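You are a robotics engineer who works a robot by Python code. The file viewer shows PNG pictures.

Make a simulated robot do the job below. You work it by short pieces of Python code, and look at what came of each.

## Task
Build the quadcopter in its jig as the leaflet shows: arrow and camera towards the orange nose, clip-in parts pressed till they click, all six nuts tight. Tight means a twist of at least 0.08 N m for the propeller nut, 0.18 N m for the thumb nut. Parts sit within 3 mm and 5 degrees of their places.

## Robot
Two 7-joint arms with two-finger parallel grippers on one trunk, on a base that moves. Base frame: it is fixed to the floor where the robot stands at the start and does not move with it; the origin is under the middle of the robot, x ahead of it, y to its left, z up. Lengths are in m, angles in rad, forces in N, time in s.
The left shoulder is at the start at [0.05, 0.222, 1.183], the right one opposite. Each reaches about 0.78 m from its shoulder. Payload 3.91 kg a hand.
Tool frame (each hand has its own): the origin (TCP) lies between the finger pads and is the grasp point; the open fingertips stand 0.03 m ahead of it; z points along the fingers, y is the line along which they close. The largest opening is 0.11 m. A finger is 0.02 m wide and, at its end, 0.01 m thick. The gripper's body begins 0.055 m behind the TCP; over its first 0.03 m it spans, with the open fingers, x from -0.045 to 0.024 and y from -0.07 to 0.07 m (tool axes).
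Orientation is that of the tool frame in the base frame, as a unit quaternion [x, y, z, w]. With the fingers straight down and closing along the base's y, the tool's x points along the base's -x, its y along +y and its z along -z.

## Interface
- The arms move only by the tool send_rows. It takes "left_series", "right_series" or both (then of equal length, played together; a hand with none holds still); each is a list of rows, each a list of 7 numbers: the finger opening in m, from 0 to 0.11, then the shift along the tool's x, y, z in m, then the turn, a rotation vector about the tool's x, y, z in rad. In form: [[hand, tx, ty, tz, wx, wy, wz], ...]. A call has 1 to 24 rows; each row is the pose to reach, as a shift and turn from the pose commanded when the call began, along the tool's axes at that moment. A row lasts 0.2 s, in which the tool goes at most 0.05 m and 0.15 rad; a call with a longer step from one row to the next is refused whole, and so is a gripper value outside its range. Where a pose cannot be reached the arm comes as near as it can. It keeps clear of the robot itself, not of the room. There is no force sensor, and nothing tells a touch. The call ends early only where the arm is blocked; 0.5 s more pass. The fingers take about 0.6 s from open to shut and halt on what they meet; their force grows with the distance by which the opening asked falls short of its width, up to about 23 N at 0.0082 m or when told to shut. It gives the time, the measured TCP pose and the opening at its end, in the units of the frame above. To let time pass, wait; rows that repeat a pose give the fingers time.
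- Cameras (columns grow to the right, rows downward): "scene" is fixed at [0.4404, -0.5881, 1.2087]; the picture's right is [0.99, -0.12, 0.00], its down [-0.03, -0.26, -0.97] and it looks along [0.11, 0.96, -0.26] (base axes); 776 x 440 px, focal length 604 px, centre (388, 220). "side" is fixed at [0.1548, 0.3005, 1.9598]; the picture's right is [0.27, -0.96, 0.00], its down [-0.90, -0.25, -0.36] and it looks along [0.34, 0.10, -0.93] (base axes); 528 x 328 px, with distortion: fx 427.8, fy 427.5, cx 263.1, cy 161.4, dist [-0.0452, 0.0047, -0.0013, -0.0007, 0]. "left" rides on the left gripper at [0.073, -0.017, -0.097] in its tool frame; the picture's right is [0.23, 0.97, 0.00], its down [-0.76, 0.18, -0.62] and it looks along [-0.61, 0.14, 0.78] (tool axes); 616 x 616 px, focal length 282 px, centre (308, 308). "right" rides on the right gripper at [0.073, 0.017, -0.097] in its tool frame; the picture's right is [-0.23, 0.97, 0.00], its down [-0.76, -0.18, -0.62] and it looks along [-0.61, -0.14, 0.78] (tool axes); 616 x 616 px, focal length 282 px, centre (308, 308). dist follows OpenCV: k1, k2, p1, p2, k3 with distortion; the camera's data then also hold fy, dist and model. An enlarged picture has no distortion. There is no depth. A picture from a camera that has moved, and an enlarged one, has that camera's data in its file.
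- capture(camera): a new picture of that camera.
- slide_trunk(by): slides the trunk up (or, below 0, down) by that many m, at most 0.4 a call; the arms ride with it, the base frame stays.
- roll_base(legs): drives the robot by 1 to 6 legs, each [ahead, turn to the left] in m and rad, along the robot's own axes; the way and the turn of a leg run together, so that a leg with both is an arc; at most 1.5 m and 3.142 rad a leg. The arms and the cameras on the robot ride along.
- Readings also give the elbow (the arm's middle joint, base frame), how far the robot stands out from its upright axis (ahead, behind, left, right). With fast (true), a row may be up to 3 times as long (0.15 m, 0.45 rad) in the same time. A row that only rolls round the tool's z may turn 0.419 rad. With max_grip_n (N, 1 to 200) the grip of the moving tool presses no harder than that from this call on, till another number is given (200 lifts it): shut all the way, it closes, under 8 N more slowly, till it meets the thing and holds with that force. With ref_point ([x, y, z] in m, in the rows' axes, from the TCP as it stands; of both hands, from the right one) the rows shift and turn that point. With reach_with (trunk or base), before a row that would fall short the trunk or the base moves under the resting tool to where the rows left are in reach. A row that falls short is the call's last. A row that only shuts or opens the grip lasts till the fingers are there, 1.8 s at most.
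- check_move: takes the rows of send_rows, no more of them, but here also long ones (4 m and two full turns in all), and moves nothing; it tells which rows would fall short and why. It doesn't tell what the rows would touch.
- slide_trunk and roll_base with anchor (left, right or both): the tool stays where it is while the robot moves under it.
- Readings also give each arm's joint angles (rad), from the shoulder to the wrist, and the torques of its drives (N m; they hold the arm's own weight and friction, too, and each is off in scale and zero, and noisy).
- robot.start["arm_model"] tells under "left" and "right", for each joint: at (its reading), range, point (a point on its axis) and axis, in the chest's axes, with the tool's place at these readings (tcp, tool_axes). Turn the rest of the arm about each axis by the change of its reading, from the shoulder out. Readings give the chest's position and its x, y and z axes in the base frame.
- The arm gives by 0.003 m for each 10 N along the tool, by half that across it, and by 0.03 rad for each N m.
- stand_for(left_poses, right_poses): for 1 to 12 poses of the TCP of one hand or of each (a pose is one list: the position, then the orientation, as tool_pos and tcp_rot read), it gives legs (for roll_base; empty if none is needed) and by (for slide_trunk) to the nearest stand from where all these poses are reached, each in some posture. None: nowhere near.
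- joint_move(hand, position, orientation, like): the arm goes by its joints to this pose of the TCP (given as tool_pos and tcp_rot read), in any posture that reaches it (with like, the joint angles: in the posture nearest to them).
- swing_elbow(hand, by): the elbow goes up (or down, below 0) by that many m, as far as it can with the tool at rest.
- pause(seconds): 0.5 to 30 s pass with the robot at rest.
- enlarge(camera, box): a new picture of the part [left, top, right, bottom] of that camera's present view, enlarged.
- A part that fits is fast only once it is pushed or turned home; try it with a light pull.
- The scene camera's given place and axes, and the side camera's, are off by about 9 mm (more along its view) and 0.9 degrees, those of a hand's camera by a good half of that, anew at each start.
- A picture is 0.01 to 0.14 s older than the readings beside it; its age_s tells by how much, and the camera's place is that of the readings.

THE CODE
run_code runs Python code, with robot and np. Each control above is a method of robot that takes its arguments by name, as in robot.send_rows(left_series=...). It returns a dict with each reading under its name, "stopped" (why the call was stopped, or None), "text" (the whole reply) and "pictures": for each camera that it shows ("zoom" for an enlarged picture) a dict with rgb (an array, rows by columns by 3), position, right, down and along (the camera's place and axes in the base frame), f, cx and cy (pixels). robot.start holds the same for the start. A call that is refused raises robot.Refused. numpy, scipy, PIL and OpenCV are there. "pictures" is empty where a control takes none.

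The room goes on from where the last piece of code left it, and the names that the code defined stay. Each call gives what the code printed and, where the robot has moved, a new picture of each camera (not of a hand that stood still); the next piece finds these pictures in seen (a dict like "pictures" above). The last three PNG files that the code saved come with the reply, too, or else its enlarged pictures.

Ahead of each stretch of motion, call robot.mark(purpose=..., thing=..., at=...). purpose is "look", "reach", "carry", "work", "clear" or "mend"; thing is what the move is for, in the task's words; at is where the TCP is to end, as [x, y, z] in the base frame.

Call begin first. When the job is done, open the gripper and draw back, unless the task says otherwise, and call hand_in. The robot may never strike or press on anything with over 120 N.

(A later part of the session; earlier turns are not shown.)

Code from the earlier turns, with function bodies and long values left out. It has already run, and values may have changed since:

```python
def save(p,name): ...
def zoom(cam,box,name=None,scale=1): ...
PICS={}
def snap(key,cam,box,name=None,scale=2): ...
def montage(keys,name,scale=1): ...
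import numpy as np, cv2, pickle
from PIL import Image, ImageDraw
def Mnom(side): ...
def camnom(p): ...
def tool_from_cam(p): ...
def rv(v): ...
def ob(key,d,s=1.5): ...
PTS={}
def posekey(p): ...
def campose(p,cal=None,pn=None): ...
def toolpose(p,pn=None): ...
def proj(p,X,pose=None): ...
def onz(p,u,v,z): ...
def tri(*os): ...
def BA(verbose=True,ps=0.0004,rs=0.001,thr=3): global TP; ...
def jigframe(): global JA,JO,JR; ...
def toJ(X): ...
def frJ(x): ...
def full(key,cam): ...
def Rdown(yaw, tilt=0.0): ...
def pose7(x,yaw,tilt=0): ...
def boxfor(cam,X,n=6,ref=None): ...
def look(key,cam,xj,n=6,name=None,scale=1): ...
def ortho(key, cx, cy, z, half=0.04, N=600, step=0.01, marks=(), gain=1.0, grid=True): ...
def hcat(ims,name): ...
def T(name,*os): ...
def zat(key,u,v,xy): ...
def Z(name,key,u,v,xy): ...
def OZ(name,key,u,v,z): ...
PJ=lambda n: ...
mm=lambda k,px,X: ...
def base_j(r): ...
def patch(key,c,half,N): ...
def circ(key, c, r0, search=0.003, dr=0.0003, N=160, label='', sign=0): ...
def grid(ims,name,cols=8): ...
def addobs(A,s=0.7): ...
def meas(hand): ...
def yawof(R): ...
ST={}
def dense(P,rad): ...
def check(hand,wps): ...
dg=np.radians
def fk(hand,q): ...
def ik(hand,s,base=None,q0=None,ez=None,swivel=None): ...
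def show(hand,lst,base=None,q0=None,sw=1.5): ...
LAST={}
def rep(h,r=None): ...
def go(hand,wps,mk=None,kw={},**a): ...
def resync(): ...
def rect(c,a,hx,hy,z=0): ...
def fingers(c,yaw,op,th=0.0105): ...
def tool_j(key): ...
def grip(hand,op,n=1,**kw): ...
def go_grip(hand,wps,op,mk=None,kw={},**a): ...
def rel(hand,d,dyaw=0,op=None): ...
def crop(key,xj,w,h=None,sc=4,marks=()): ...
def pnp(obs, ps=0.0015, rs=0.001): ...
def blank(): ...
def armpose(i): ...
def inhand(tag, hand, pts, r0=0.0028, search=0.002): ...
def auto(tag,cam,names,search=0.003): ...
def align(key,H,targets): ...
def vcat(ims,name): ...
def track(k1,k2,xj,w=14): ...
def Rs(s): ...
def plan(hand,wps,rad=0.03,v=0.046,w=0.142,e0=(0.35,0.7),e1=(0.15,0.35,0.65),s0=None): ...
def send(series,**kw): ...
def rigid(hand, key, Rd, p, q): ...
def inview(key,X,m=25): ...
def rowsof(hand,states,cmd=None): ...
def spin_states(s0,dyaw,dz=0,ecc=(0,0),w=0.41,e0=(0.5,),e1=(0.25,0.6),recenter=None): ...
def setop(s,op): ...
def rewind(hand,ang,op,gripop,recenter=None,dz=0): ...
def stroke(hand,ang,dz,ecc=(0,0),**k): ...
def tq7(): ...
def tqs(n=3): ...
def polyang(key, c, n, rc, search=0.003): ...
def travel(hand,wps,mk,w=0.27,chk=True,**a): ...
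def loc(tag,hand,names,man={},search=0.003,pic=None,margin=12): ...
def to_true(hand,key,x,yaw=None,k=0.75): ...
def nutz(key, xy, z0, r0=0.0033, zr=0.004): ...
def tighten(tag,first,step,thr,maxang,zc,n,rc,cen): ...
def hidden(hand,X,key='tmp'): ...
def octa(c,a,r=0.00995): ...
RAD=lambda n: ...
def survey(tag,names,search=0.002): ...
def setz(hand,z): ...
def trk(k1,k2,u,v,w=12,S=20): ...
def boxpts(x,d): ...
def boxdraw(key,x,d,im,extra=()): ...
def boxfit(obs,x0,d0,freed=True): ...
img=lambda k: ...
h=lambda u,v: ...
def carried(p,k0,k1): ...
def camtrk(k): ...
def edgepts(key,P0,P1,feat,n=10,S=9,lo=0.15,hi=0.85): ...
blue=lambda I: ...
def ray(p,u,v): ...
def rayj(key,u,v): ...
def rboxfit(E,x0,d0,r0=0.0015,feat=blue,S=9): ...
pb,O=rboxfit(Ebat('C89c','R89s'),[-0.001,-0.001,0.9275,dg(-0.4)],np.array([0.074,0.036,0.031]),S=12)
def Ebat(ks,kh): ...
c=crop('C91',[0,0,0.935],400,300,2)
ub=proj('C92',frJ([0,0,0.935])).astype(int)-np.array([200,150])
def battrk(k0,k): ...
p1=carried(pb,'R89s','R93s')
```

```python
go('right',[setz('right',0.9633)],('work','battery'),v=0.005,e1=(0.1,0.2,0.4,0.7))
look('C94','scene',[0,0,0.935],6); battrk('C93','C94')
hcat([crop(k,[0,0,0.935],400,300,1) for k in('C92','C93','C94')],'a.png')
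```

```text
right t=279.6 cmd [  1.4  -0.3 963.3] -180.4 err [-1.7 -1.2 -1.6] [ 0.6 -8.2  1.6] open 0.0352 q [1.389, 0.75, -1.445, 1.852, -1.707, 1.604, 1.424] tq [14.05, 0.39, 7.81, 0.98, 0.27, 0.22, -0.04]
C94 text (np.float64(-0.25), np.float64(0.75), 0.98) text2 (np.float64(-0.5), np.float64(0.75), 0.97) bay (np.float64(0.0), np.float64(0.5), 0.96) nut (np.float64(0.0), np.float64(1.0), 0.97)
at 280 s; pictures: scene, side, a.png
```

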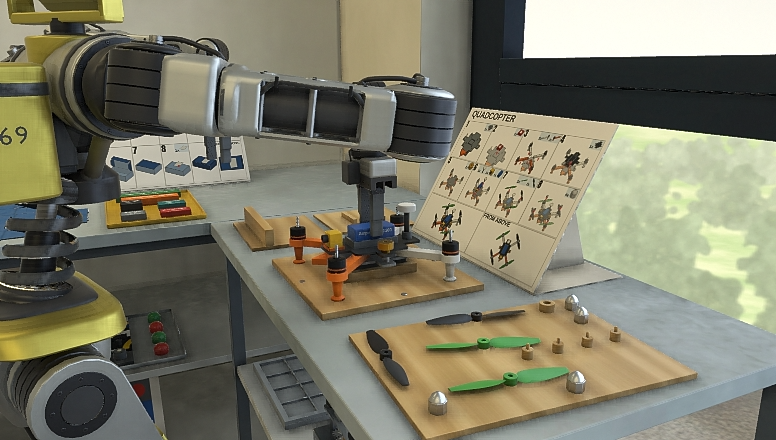

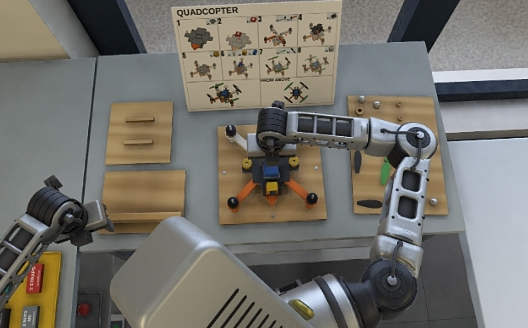

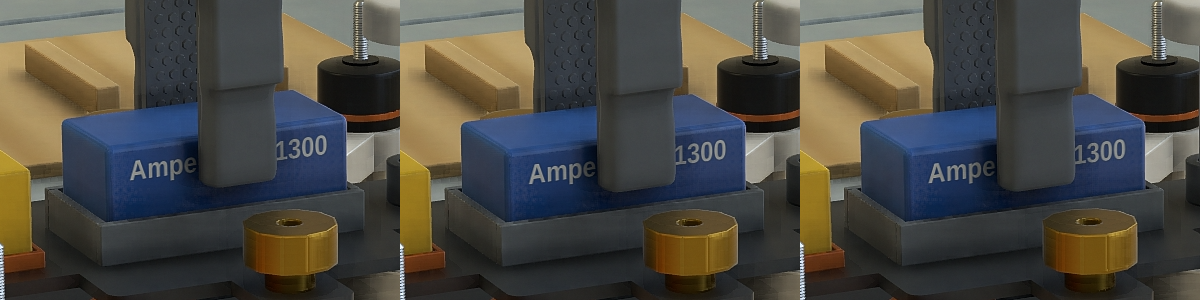

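```python
snap('lf8','side',[196,74,324,112],'a.png',2.4)
look('C95a','scene',PJ('hubK1'),5); look('C95b','scene',PJ('hubK2'),5); look('C95c','scene',PJ('hubG1'),4.5); look('C95d','scene',PJ('hubG2'),4.2)
grid([img(k) for k in('C95a','C95b','C95c','C95d')],'b.png') if False else None
a=[img(k) for k in('C95a','C95b','C95c','C95d')]
o=Image.new('RGB',(776*2,880))
for i,x in enumerate(a): o.paste(x,(776*(i%2),440*(i//2)))
o.save('b.png')
```

```text
at 280 s; pictures: a.png, b.png
```

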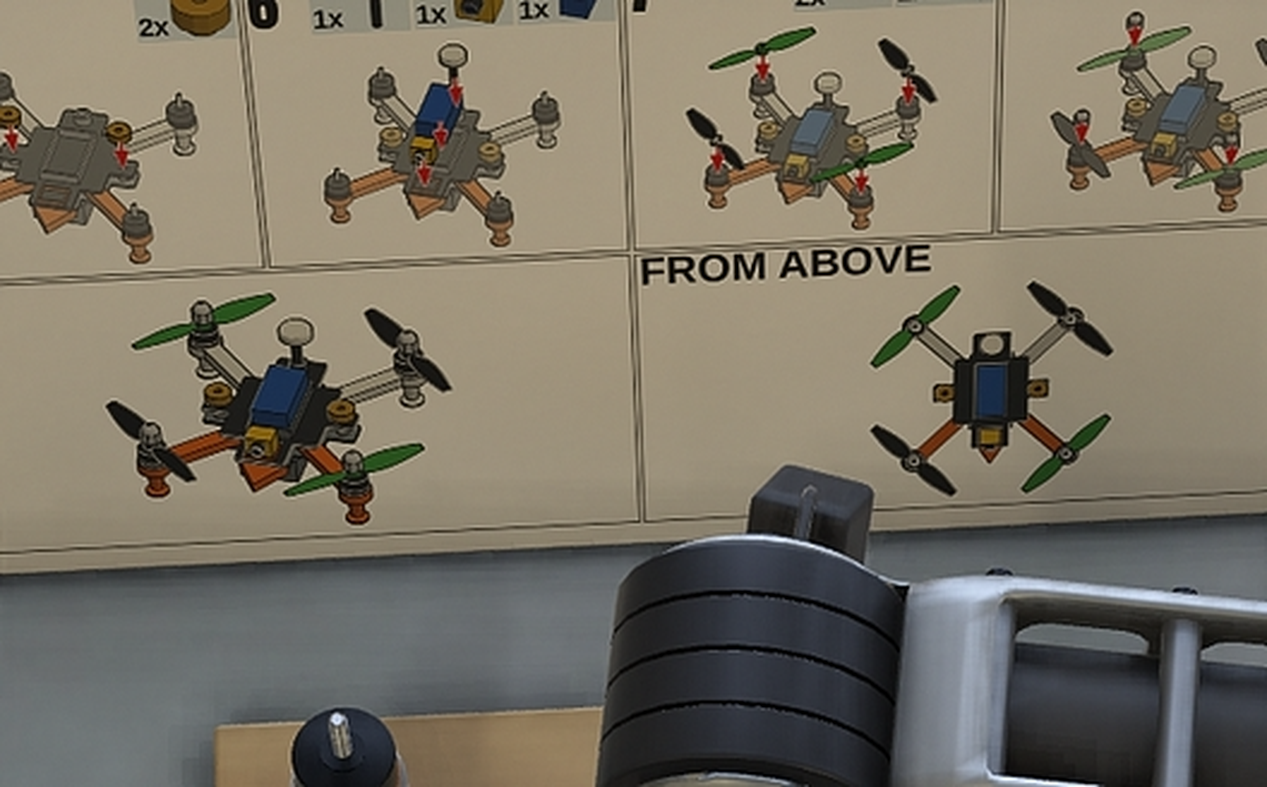

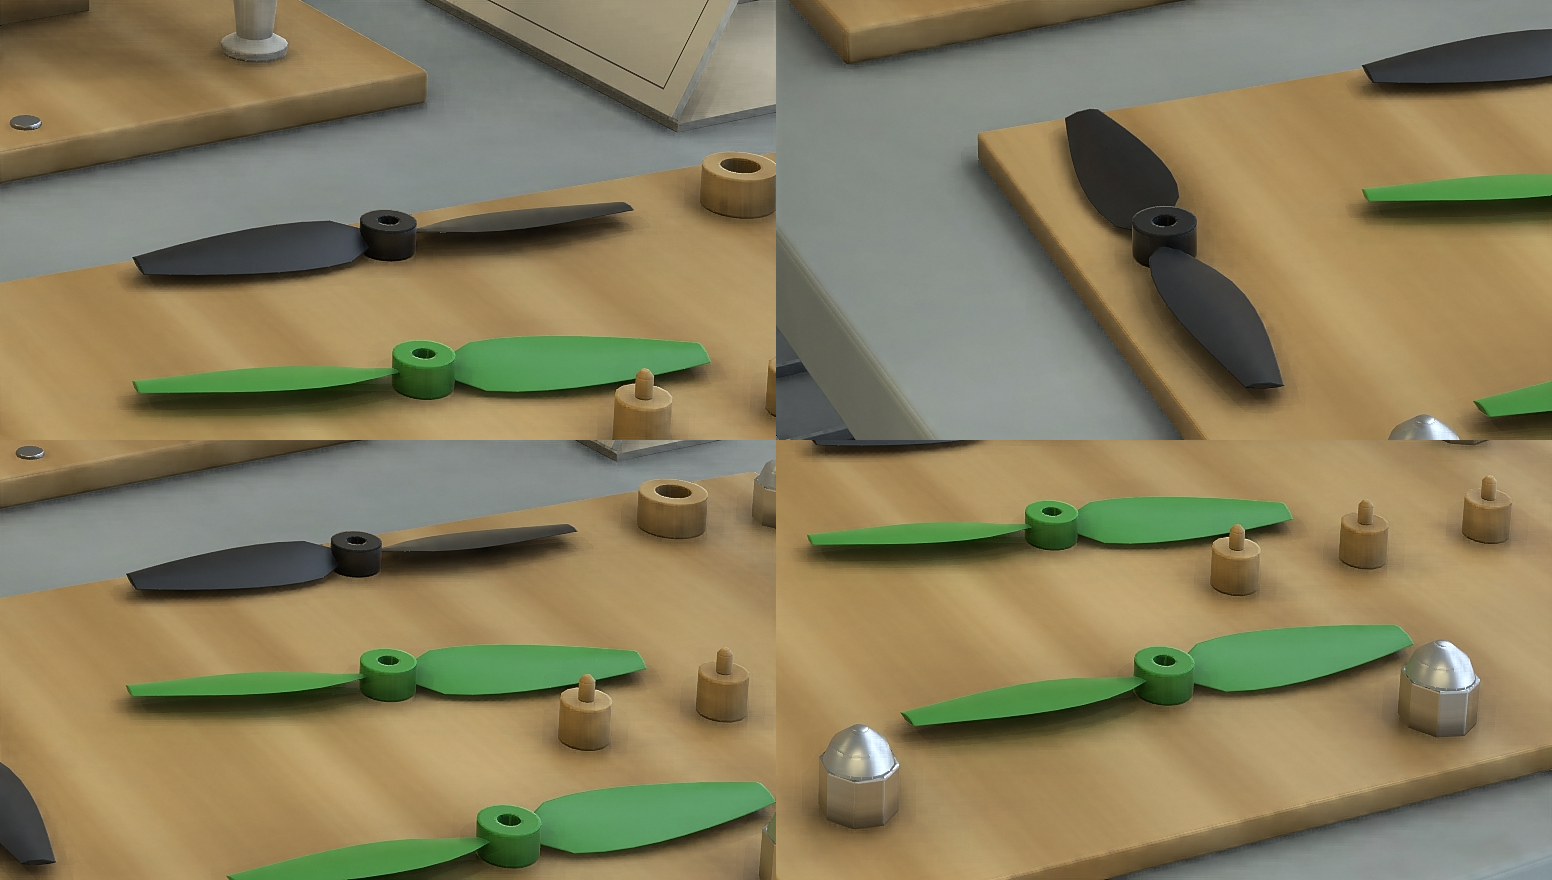

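```python
PA={}
for n,k,a,b in(('K1','C95a',(139,264),(629,207)),('K2','C95b',(489,386),(307,114)),('G1','C95c',(129,251),(642,219)),('G2','C95d',(131,279),(629,195))):
    A_=toJ(onz(k,*a,0.863));B_=toJ(onz(k,*b,0.863)); d=B_-A_; PA[n]=np.degrees(np.arctan2(d[1],d[0])); print(n,round(PA[n],1),'span',round(np.linalg.norm(d)*1000,1),'mid',((A_+B_)*500).round(1),'hub',(PJ('hub'+n)*1000).round(1))
ims=[]
for n in('FL','FR','RL','RR'):
    look('S19'+n,'side',PJ('mS'+n),6); c_=PJ('mS'+n); ims.append(ortho('S19'+n,c_[0],c_[1],0.9472,0.02,300,0.005,gain=1.5))
for n in('FL','FR','RL','RR'):
    look('C96'+n,'scene',PJ('mS'+n),6); ims.append(crop('C96'+n,PJ('mS'+n)-[0,0,0.012],150,150,2))
o=Image.new('RGB',(1200,600))
for i,x in enumerate(ims): o.paste(x,(300*(i%4),300*(i//4)))
o.save('a.png')
print(robot.start['arm_model']['right'] if False else '')
```

```text
K1 -10.5 span 148.6 mid [  53.1 -248.   863. ] hub [  53.6 -246.6  866.8]
K2 82.1 span 148.5 mid [-111.9 -298.4  863. ] hub [-111.6 -296.9  866.9]
G1 -18.1 span 149.5 mid [  14.  -323.2  863. ] hub [  14.6 -321.8  866.8]
G2 -8.4 span 148.9 mid [ -10.2 -412.   863. ] hub [  -9.3 -410.7  866.8]

at 280 s; pictures: a.png
```

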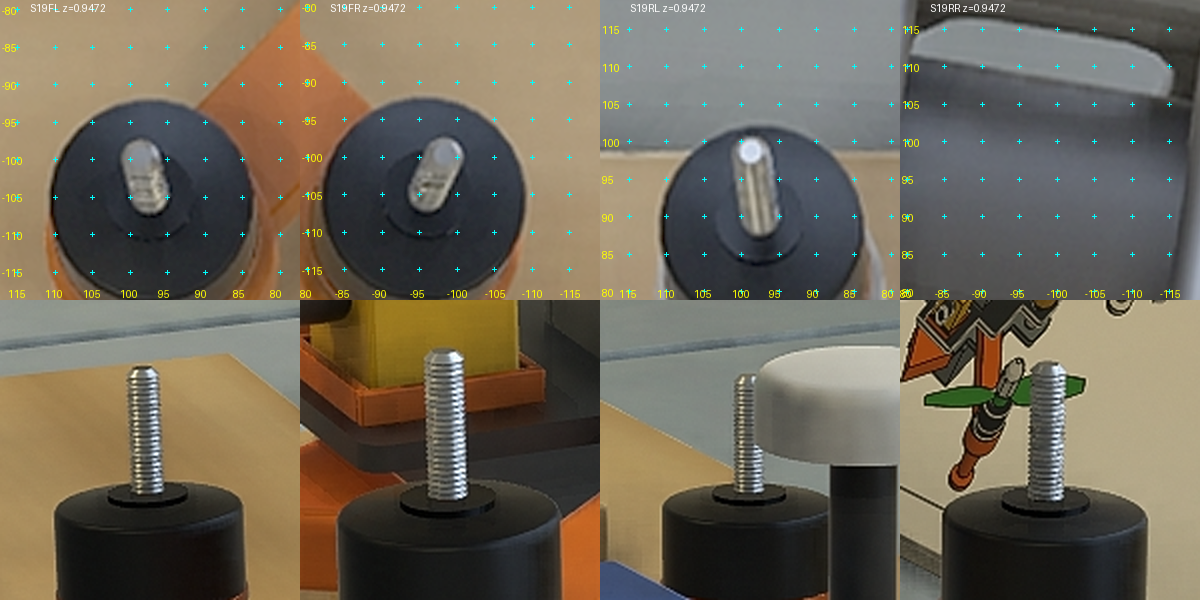

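```python
s=ST['right'].copy(); s[2]=0.9600
robot.mark(purpose='clear',thing='battery',at=[round(float(v),4) for v in frJ(s[:3])])
send({'right':[s,setop(s,0.048)]})
h=PJ('hubK1')
wps=[[s[0],s[1],1.0,None,0.048],[0.02,-0.13,0.998,dg(-186),0.036],[h[0],h[1],0.965,dg(-190.5),0.030],[h[0],h[1],0.8900,dg(-190.5),0.030]]
travel('right',wps,('reach','black propeller'),rad=[0.018,0.05,0.04,0.03])
look('C97b','scene',[0,0,0.935],6); battrk('C93','C97b')
look('C97','scene',h,6)
H,ims=inhand('R97','right',[[0,0,0.0232]],0.0028,0.004)
hcat([crop('C97',h,400,300,2),img('R97_h0')]+ims,'a.png')
```

```text
right t=280.3 cmd [  1.4  -0.3 960. ] -180.4 err [-0.8 -0.3  0.8] [ 0.6 -8.2  1.6] open 0.0476 q [1.389, 0.749, -1.443, 1.85, -1.707, 1.604, 1.421] tq [10.96, 0.17, 5.82, 0.85, 0.11, 0.03, -0.02]
right t=282.9 cmd [  53.6 -246.6  890. ] -190.5 err [-0.7  0.6  0.1] [ 6.2 -7.8  0.7] open 0.0304 q [1.18, 1.325, -1.447, 1.723, -1.705, 1.323, 0.916] tq [7.67, 3.76, 5.64, 0.97, -0.05, -0.08, -0.06]
C97b text (np.float64(0.75), np.float64(0.25), 0.93) text2 (np.float64(0.5), np.float64(0.25), 0.95) bay (np.float64(1.0), np.float64(0.5), 0.9) nut (np.float64(0.75), np.float64(0.25), 0.89)
in hand [ 1.92  2.05 23.2 ] jig [  55.67 -248.33  866.33] r 2.92
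at 283 s; pictures: scene, right, side, a.png
```

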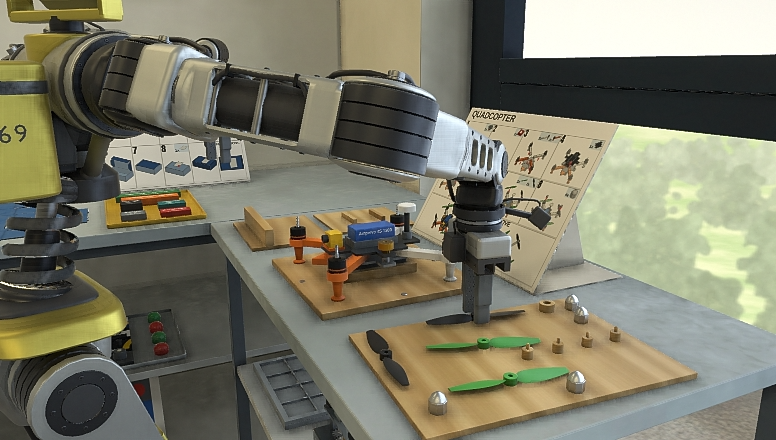

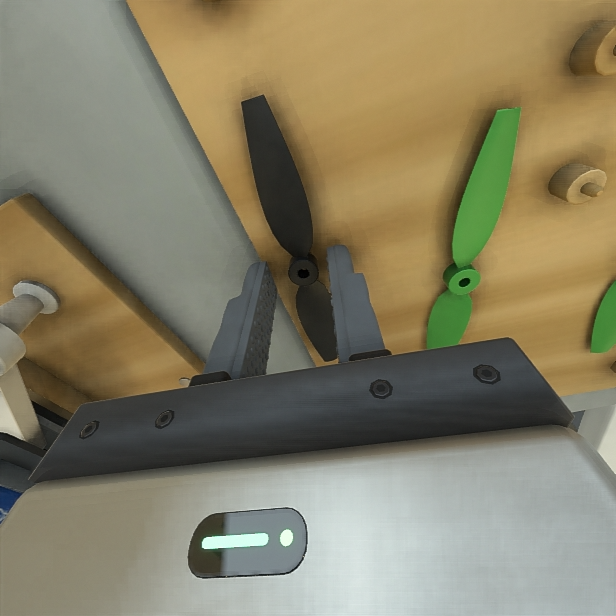

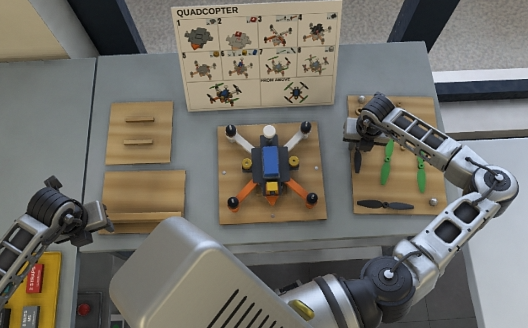

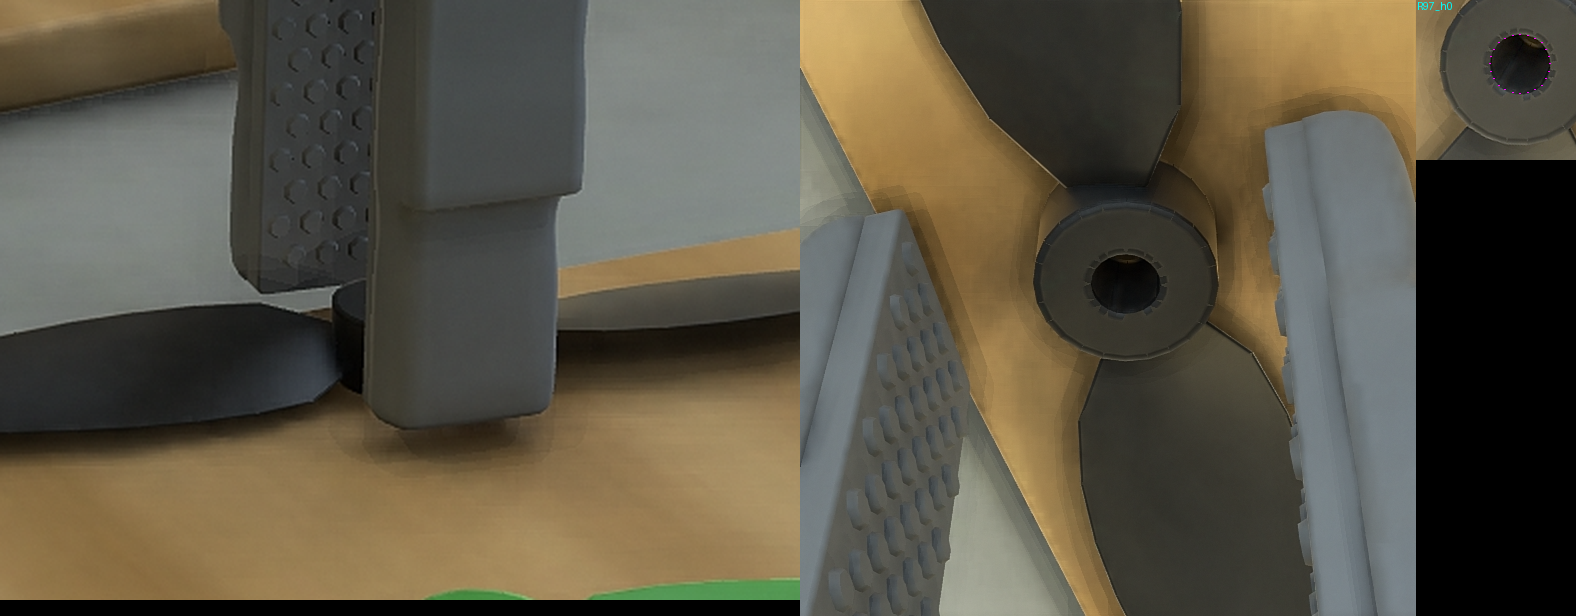

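```python
def shafts(tag,names=('FL','FR','RL','RR'),z=0.9472):
    ims=[];im2=[]
    for n in names:
        c_=PJ('mS'+n); look('S'+tag+n,'side',c_,6); ims.append(ortho('S'+tag+n,c_[0],c_[1],z,0.006,360,0.001,gain=1.2))
        look('C'+tag+n,'scene',c_,6); im2.append(crop('C'+tag+n,c_-[0,0,0.002],45,45,8))
    o=Image.new('RGB',(360*len(names),720))
    for i,(x,y) in enumerate(zip(ims,im2)): o.paste(x,(360*i,0)); o.paste(y,(360*i,360))
    o.save('a.png')
shafts('98')
```

```text
at 283 s; pictures: a.png
```

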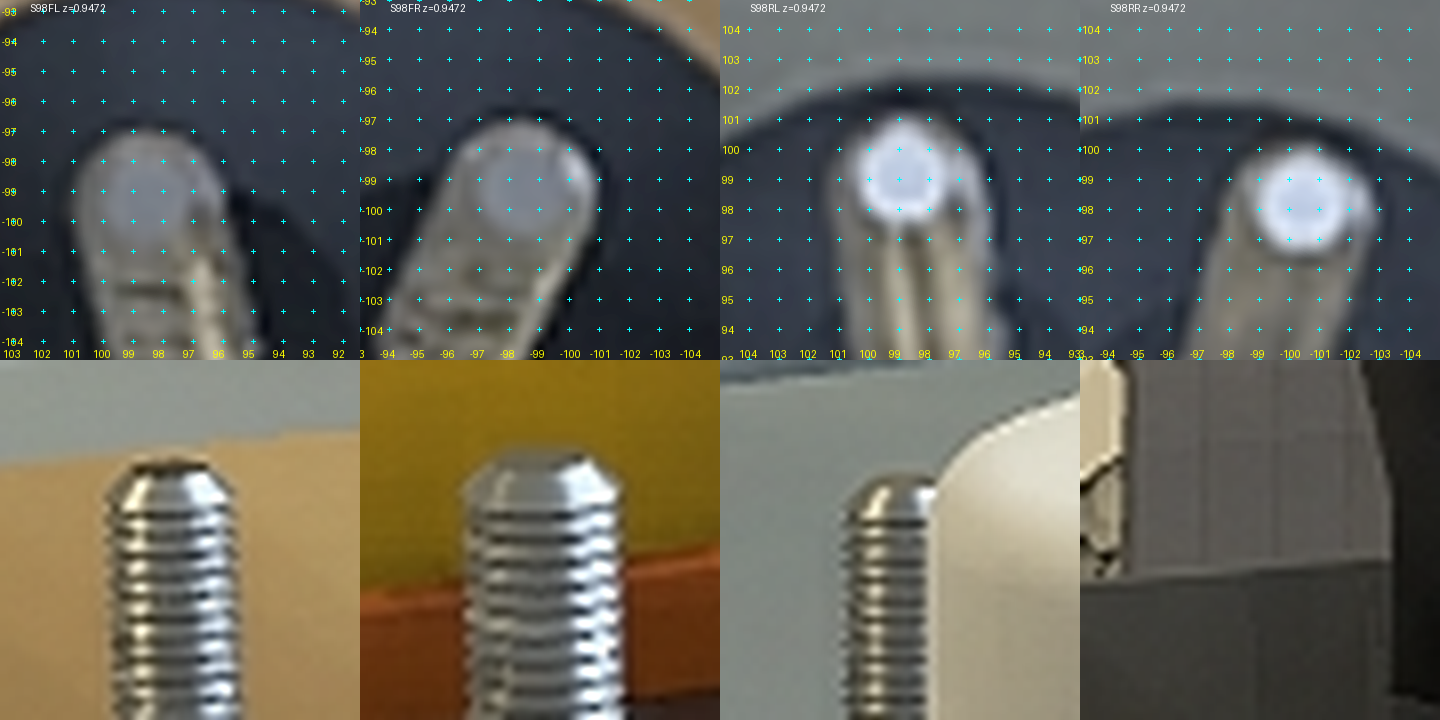

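```python
SH={}
for n,xy,k,uv_ in(('FL',(-99.2,98.7),'C98FLc',(170,111)),('FR',(-99.3,-98.5),'C98FRc',(181,100)),('RL',(99.2,98.85),'C98RLc',(186,120)),('RR',(98.25,-100.5),'C96RRc',(146,64))):
    us=proj('S98'+n,frJ([xy[0]/1000,xy[1]/1000,0.9472])); SH[n]=T(n,('S98'+n,*us),(k,*uv_))
for n in SH: PTS['mS'+n]=frJ(SH[n])
ims=survey('S20',['tnL','tnR'])
blank()
```

```text
FL [-99.   98.6 947.5] [0.28, 0.28]
FR [-99.1 -98.5 947.6] [0.27, 0.27]
RL [ 98.9  98.8 947.8] [0.03, 0.03]
RR [  97.5 -100.3  948.1] [0.27, 0.27]
tnL [  0.13  60.03 929.8 ] r 3.32
tnR [ -0.44 -59.88 929.8 ] r 3.28
at 283 s; pictures: a.png
```

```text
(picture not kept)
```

```python
def tsh(hand,tx,ty):
    y=ST[hand][3]; return np.array([-np.cos(y)*tx-np.sin(y)*ty,-np.sin(y)*tx+np.cos(y)*ty,0])
def pick(thing,tx,ty,dz=0,pre=0.022,dyaw=0,**kw):
    s=np.array(rel('right',tsh('right',tx,ty)+[0,0,dz],dyaw,pre)); robot.mark(purpose='reach',thing=thing,at=[round(float(v),4) for v in frJ(s[:3])])
    send({'right':[s,setop(s,0.0)]},**kw); return LAST['r']['right_opening']
o=pick('black propeller',1.3,1.7)
assert 0.012<o<0.0165
s=ST['right']
wps=[[s[0],s[1],0.965,None,None],[0.085,-0.15,1.003,dg(-150),None],[0.0997,-0.0999,1.003,dg(-135),None],[0.0997,-0.0999,0.9825,dg(-135),None]]
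travel('right',wps,('carry','black propeller'),rad=[0.04,0.03,0.012,0.03])
def hover(tag,n,lm,hz=0.0232,r0=0.0028):
    c_=PJ('mS'+n); look('C'+tag,'scene',c_,6)
    A=loc('R'+tag,'right',lm,pic='b.png')
    H,ims=inhand('R'+tag,'right',[[0,0,hz]],r0,0.003)
    k='R%s_h0'%tag; R,t=toolpose(PICS[k]); X=toJ(t+R@(H[0]+[0,0,0.009])); print('hub bottom',(X*1000).round(2),'shaft',(c_*1000).round(2),'shift',((c_-X)*1000).round(2))
    I=img(k); D=ImageDraw.Draw(I); th=np.linspace(0,2*np.pi,49)
    for r_,z_ in((0.014,0.9265),(0.0058,0.9298)): D.line([tuple(x-.5) for x in proj(k,frJ(np.c_[c_[0]+r_*np.cos(th),c_[1]+r_*np.sin(th),0*th+z_]))],fill=(0,255,255))
    hcat([crop('C'+tag,c_,300,300,2,[np.array([X,X+[0,0,0.009]]),np.array([c_,c_-[0,0,0.018]])]),I]+ims,'a.png'); return H[0],X
H,X=hover('99','RR',['scF','scL','scR','scN','tnL','tnR'])
```

```text
right t=283.5 cmd [  54.6 -248.5  890. ] -190.5 err [-0.6  1.3  1.8] [ 6.2 -7.8  0.7] open 0.015 q [1.18, 1.325, -1.445, 1.714, -1.703, 1.323, 0.908] tq [7.58, 4.16, 5.8, 0.95, -0.03, -0.02, 0.09]
right t=285.8 cmd [ 99.7 -99.9 982.5] -135.0 err [-0.9 -2.4  0.3] [  0.7 -12.1   1.8] open 0.015 q [1.438, 0.913, -1.415, 1.559, -1.658, 1.613, 0.178] tq [12.02, 1.19, 5.96, 0.54, 0.08, 0.03, 0.07]
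['scF', 'scN', 'tnR'] pnp [ -1.71   0.7    1.93  -0.05 -12.81   1.98] res [0.4 9.5 1.6]
tool [  97.35 -100.27  983.67] minus cmd [-2.35 -0.37  1.17] dyaw 0.07 tilt [ -1.8 -21.2]
in hand [ 0.5   0.15 23.21] jig [  98.3  -100.07  960.47] r 2.75
hub bottom [  98.49 -100.08  951.47] shaft [  97.55 -100.27  948.08] shift [-0.94 -0.18 -3.4 ]
at 286 s; pictures: scene, right, side, b.png, a.png
```

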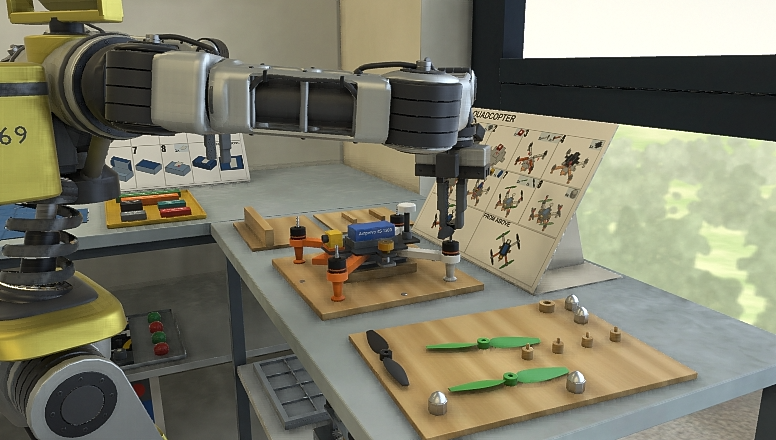

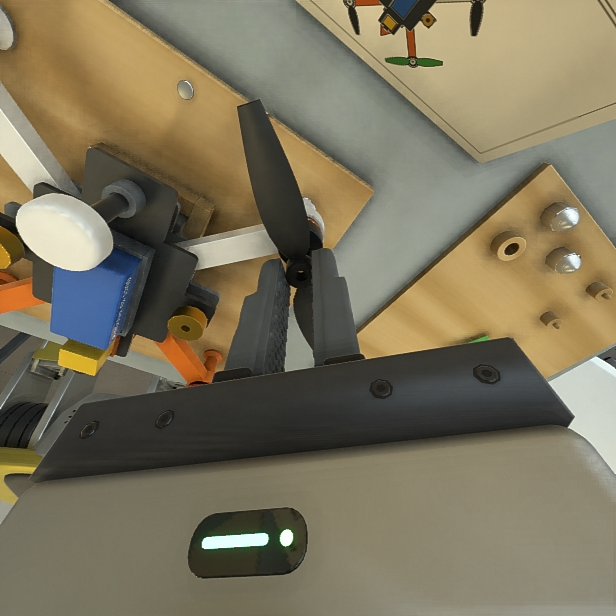

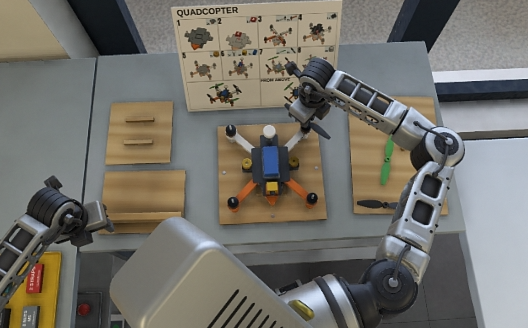

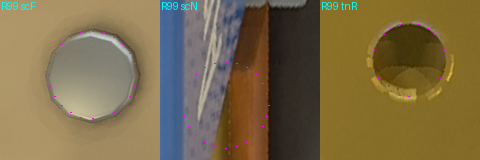

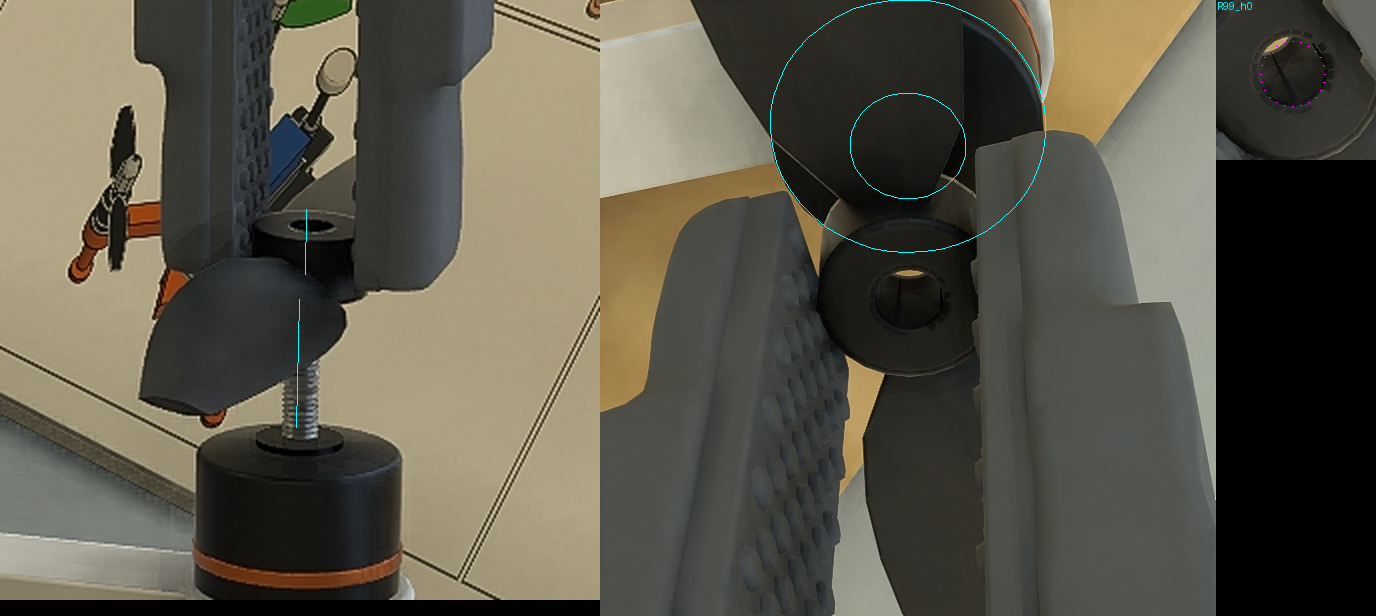

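```python
A=loc('R99','right',['scF','tnR','peg1','peg2'],pic='b.png',search=0.002)
H,ims=inhand('R99','right',[[0,0,0.0232]],0.0028,0.003)
k='R99_h0'; R,t=toolpose(PICS[k]); ub_=proj(k,t+R@H[0])
crop('C99',PJ('mSRR'),300,300,2)
X=T('bore top',(k,*ub_),('C99c',312.5,227)); print('in tool',(R.T@(frJ(X)-t)*1000).round(2))
us=proj('S98RR',frJ([0.09825,-0.1005,0.9472]))
for z in (0.9472,0.9477): print(z,toJ(onz('S98RR',*us,z))*1000)
Z('collar','C99c',301,439,[0.098,-0.1004])
OZ('collar','C99c',301,439,0.9298)
```

```text
['scF', 'tnR', 'peg2'] pnp [-0.44  0.72  1.32  0.76  0.47  0.11] res [0.2 0.5 0.3]
tool [  98.56 -100.67  983.06] minus cmd [-1.14 -0.77  0.56] dyaw -0.05 tilt [ 3.2 -8.9]
in hand [ 0.53  0.12 23.21] jig [  99.23 -100.3   959.86] r 2.78
bore top [  98.6 -100.9  958.4] [0.23, 0.23]
in tool [-0.31  0.08 24.7 ]
0.9472 [  98.25 -100.5   947.2 ]
0.9477 [  98.01078486 -100.4322456   947.7       ]
collar [  98.1 -100.4  928.5]
collar [  95.8 -104.2  929.8]
at 286 s; pictures: b.png
```

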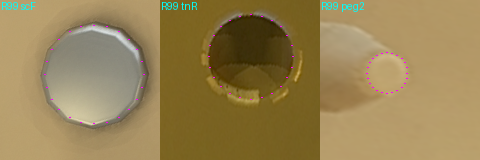

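```python
PTS['mSRR']=frJ([0.09805,-0.1004,0.9477])
go('right',[rel('right',[-0.3,0.3,-1.0]),rel('right',[-0.3,0.3,-6.0])],('carry','black propeller'),v=0.003,rad=0.0005)
def peek(tag,n):
    c_=PJ('mS'+n); look('C'+tag,'scene',c_,6); snap('R'+tag,'right',[250,215,353,318],None,1)
    hcat([crop('C'+tag,c_,300,300,2),img('R'+tag)],'a.png')
peek('100','RR')
```

```text
right t=287.1 cmd [ 99.4 -99.6 976.5] -135.0 err [-0.7 -0.9  1. ] [  0.7 -12.1   0.7] open 0.015 q [1.429, 0.909, -1.419, 1.553, -1.663, 1.602, 0.178] tq [11.48, 1.11, 5.86, 0.33, -0.09, -0.15, 0.02]
at 287 s; pictures: scene, right, side, a.png
```

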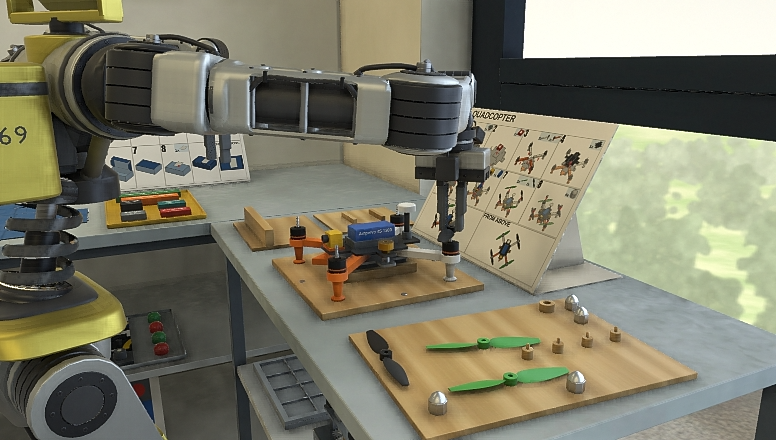

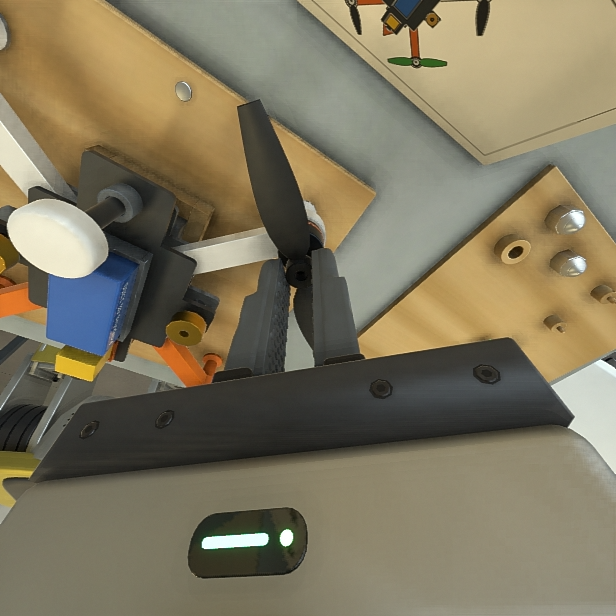

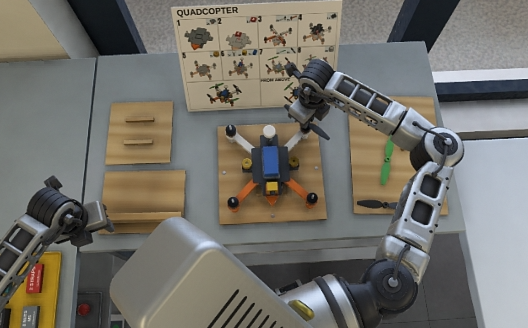

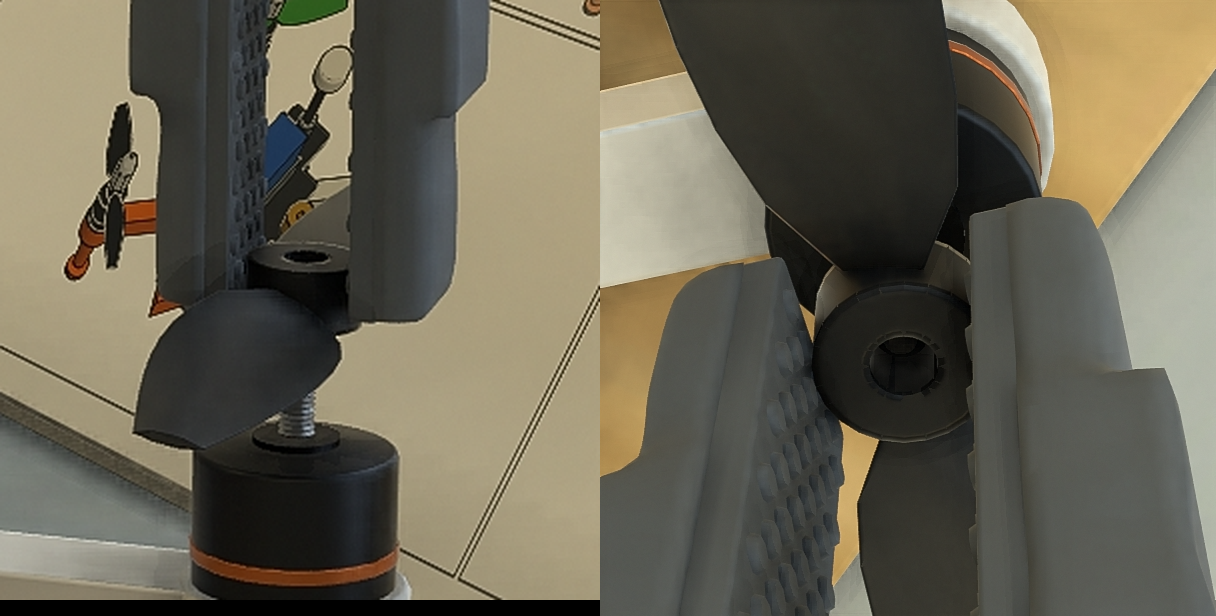

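```python
go('right',[setz('right',0.9570)],('carry','black propeller'),v=0.007)
peek('101','RR')
```

```text
right t=288.5 cmd [ 99.4 -99.6 957. ] -135.0 err [-0.2 -2.1  5.6] [  2.7 -11.7  -1. ] open 0.015 q [1.4, 0.908, -1.428, 1.55, -1.684, 1.567, 0.176] tq [7.76, 0.49, 3.88, 0.3, -0.06, -0.41, 0.02]
at 289 s; pictures: scene, right, side, a.png
```

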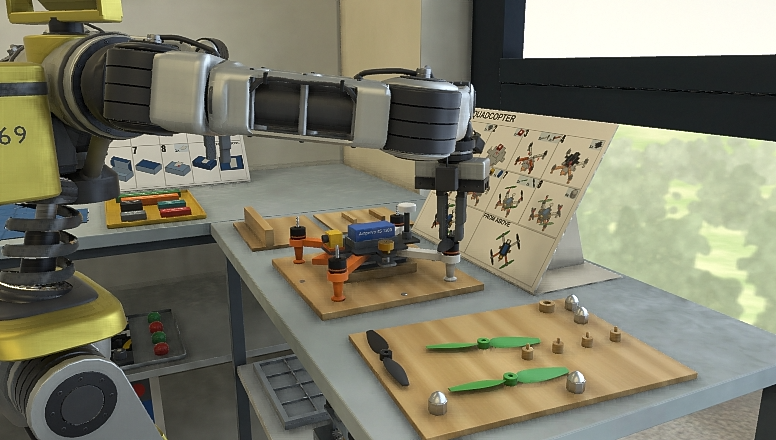

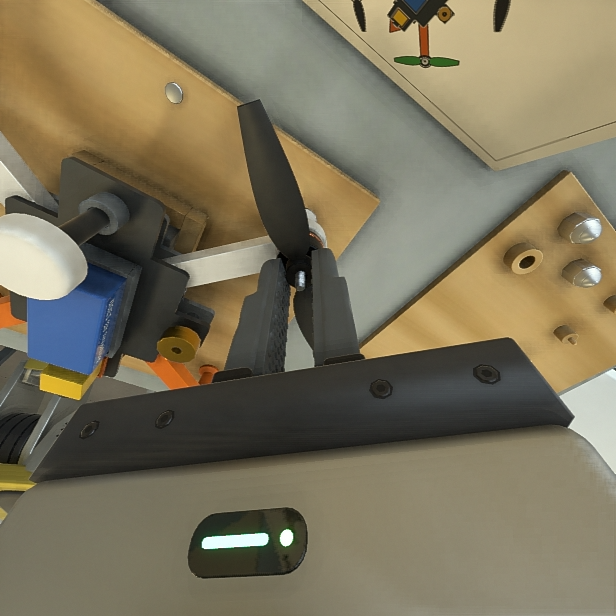

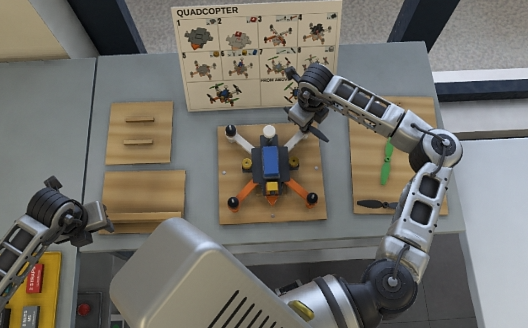

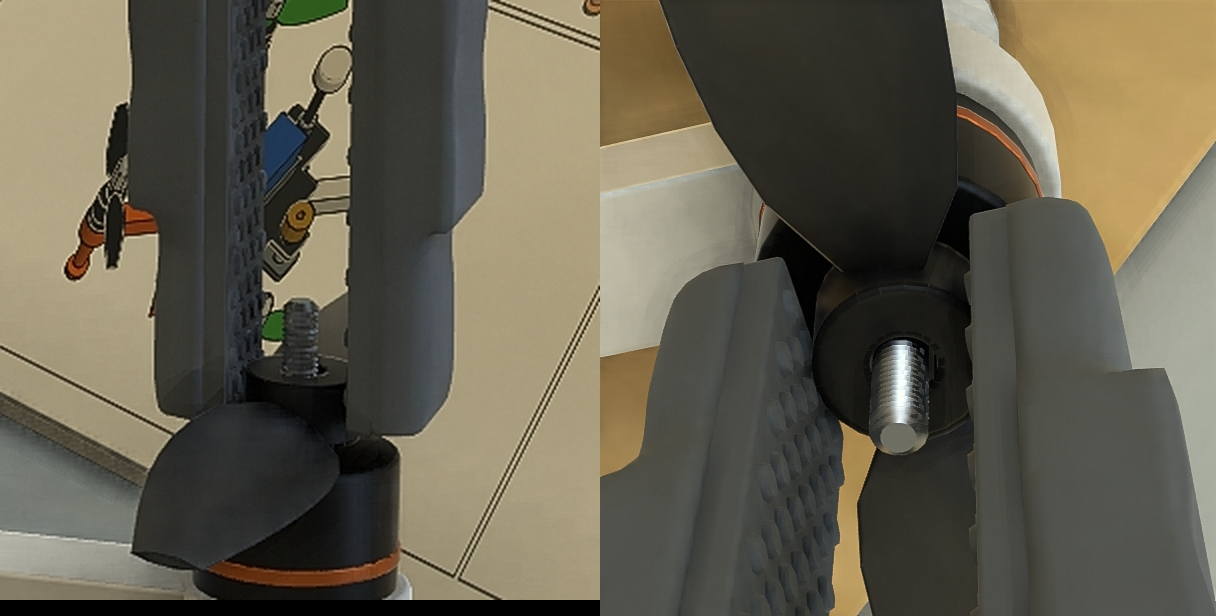

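```python
def letgo(thing,z,op):
    s=ST['right'].copy(); s[2]=z
    robot.mark(purpose='clear',thing=thing,at=[round(float(v),4) for v in frJ(s[:3])]); send({'right':[s,setop(s,op)]}); return s
s=letgo('black propeller',0.9605,0.030)
h=PJ('hubK2'); hx,hy=h[0]+0.0013,h[1]-0.002
wps=[[s[0],s[1],1.0,None,0.030],[hx,hy,0.985,dg(-97.9),0.030],[hx,hy,0.8892,dg(-97.9),0.030]]
travel('right',wps,('reach','black propeller'),rad=[0.016,0.05,0.03])
look('C102b','scene',PJ('mSRR'),6)
look('C102','scene',h,6)
H,ims=inhand('R102','right',[[0,0,0.0232]],0.0028,0.004)
hcat([crop('C102',h,300,300,2),crop('C102b',PJ('mSRR'),200,300,2),img('R102_h0')]+ims,'a.png')
```

```text
right t=289.2 cmd [ 99.4 -99.6 960.5] -135.0 err [-1.  -2.4  1.3] [ 7.2 -4.5 -1. ] open 0.0301 q [1.4, 0.911, -1.426, 1.548, -1.676, 1.569, 0.173] tq [11.17, 2.08, 6.04, 1.17, 0.05, -0.04, -0.04]
right t=291.9 cmd [-110.3 -298.9  889.2] -97.9 err [ 1.  -2.3 -0.4] [ 4.8 -4.1  3.3] open 0.0298 q [1.213, 1.847, -1.724, 2.265, -1.829, 1.122, -0.641] tq [0.04, 2.22, 3.59, 1.41, 0.09, -0.34, 0.1]
in hand [ 2.27 -4.44 23.2 ] jig [-112.7  -299.17  864.05] r 3.0
at 292 s; pictures: scene, right, side, a.png
```

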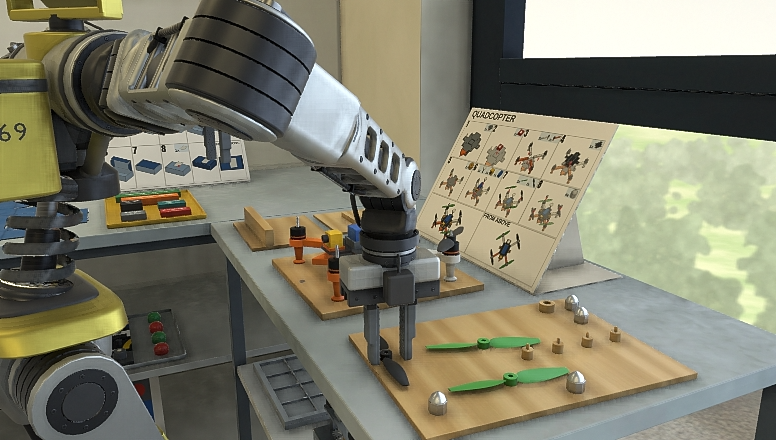

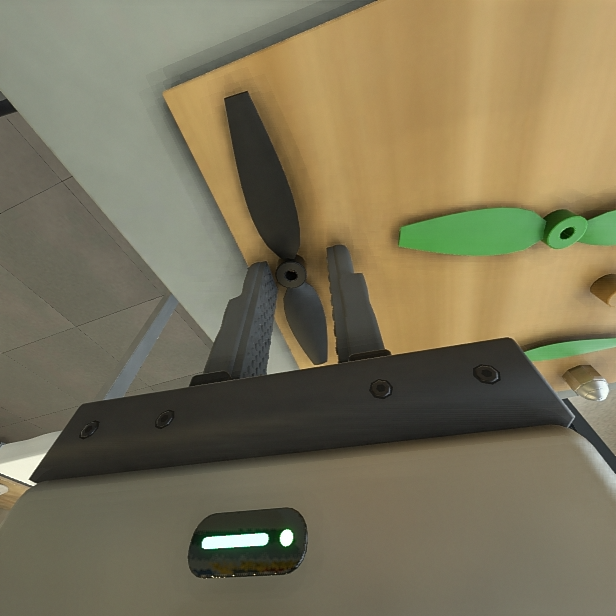

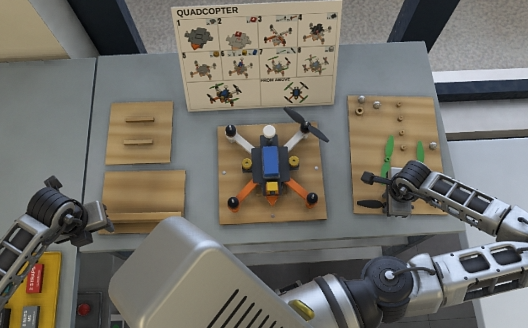

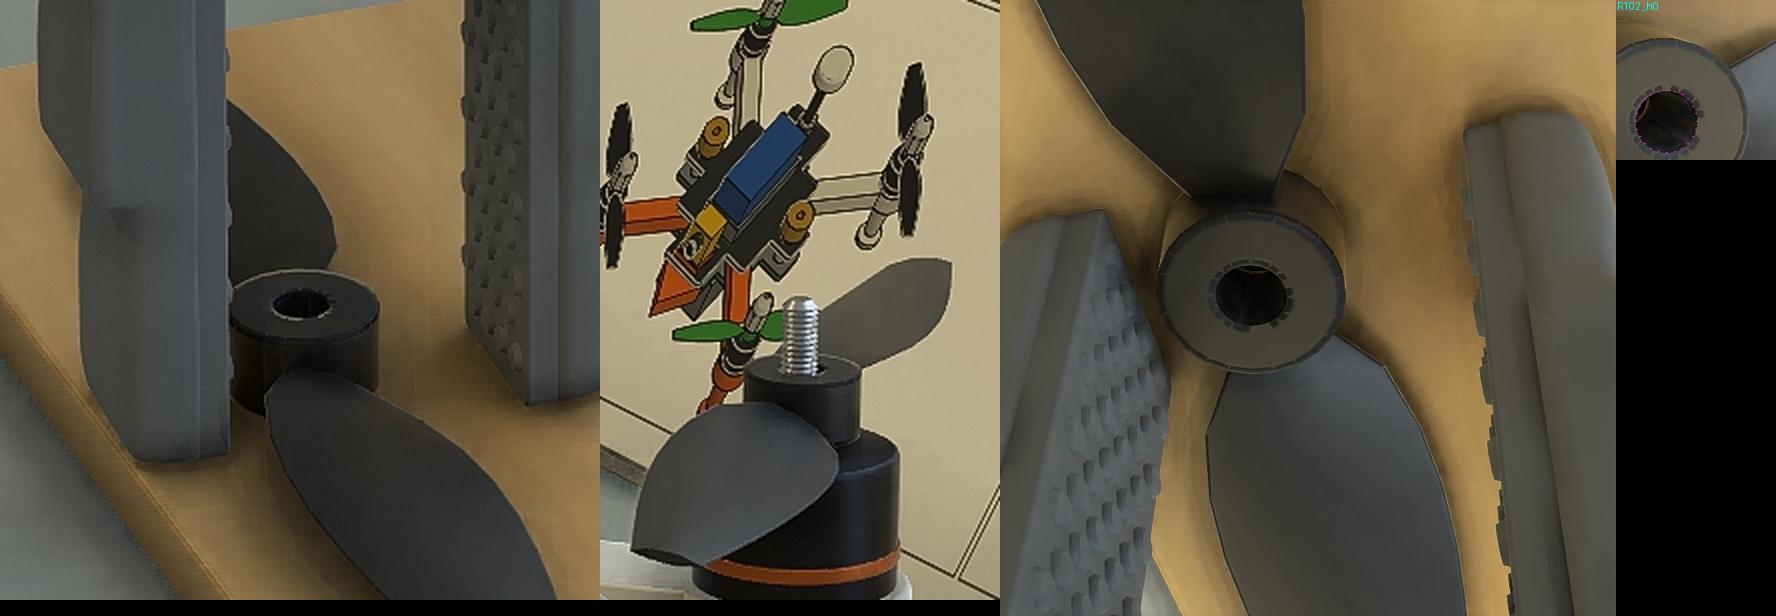

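```python
k='R102_h0'; R,t=toolpose(PICS[k]); ub_=proj(k,t+R@H[0])
crop('C102',h,300,300,2)
X=T('bore top',(k,*ub_),('C102c',301,304)); print('in tool',(R.T@(frJ(X)-t)*1000).round(2))
A=loc('R102','right',['hubK2','hubG1'],pic='b.png',search=0.004)
R,t=toolpose(PICS[k]); print('hub in tool',(R.T@(PTS['hubK2']-t)*1000).round(2))
print(LAST['r']['text'])
```

```text
bore top [-111.8 -297.5  867. ] [0.01, 0.01]
in tool [ 4.02 -3.81 20.29]
['hubK2', 'hubG1'] pnp [ 0.13  1.39  1.06 -0.03  0.28  0.63] res [0.4 0.4]
tool [-108.11 -300.87  888.31] minus cmd [ 2.22 -1.94 -0.89] dyaw 0.15 tilt [ 5.2 -3.4]
hub in tool [ 3.31 -4.07 21.44]
time_s: 291.9
left_tool_pos: [0.2304, 0.7155, 1.0411]
left_tcp_rot: [0.952, 0.308, 0.002, 0.002]
left_opening: 0.0541
left_joint angles: [2.023, 1.094, -1.958, 2.016, -1.382, 1.497, 0.841]
left_joint torques: [9.81, -2.63, 5.26, -0.89, 0.05, -0.06, -0.02]
left_elbow: [-0.0535, 0.7593, 1.2483]
right_tool_pos: [0.5221, 0.0779, 0.8888]
right_tcp_rot: [0.634, 0.774, 0.003, -0.001]
right_opening: 0.0298
right_joint angles: [1.213, 1.847, -1.724, 2.265, -1.829, 1.122, -0.641]
right_joint torques: [0.04, 2.22, 3.59, 1.41, 0.09, -0.34, 0.1]
right_elbow: [0.3953, -0.1488, 1.2059]
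right joints allow a turn about the tool's z of: [3.665, -2.269]
trunk travel left (down, up): [-0.427, 0.055]
robot x, y, heading: [0.0869, 0.2655, 0.659]
stands out: [0.491, 0.293, 0.547, 0.574]
chest position: [0.0857, 0.2629, 1.1865]
chest axes: [[0.7903, 0.6128, 0.0002], [-0.6128, 0.7903, -0.0002], [-0.0003, 0.0001, 1.0]]
at 292 s; pictures: b.png
```

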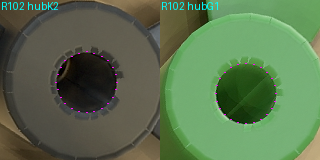

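```python
o=pick('black propeller',3.2,-3.6,2.2,pre=0.026)
assert 0.012<o<0.0165
s=ST['right']; c_=PJ('mSFL'); tx,ty=c_[0]+0.0012,c_[1]+0.0006
wps=[[s[0],s[1],0.99,None,None],[-0.105,-0.12,1.005,dg(-112),None],[tx,ty,1.003,dg(-135),None],[tx,ty,0.9825,dg(-135),None]]
travel('right',wps,('carry','black propeller'),rad=[0.05,0.05,0.014,0.03])
H,X=hover('103','FL',['scL','scN','tnL'],hz=0.0235)
```

```text
right t=292.7 cmd [-113.4 -295.3  891.4] -97.9 err [ 1.7 -2.1 -2.5] [ 4.8 -4.1  3.3] open 0.015 q [1.208, 1.847, -1.724, 2.285, -1.84, 1.126, -0.62] tq [1.17, 3.16, 4.1, 1.43, -0.01, -0.11, 0.0]
right t=295.9 cmd [-97.8  99.2 982.5] -135.0 err [-0.7 -0.9 -0.9] [ 1.3 -5.8  3.5] open 0.015 q [1.428, 0.412, -1.461, 1.929, -1.682, 1.665, 1.042] tq [10.69, -0.19, 5.4, 0.88, -0.05, 0.05, 0.07]
['scL', 'scN', 'tnL'] pnp [-1.18  1.26  1.01  0.49 -0.83  0.71] res [1.  2.  0.9]
tool [-99.52  98.56 981.9 ] minus cmd [-1.71 -0.67 -0.6 ] dyaw 0.12 tilt [ 3.1 -7.2]
in hand [ 0.75 -0.56 23.5 ] jig [-99.22  99.55 958.4 ] r 2.85
hub bottom [-99.15  99.58 949.4 ] shaft [-99.01  98.63 947.51] shift [ 0.15 -0.96 -1.9 ]
at 296 s; pictures: scene, right, side, b.png, a.png
```

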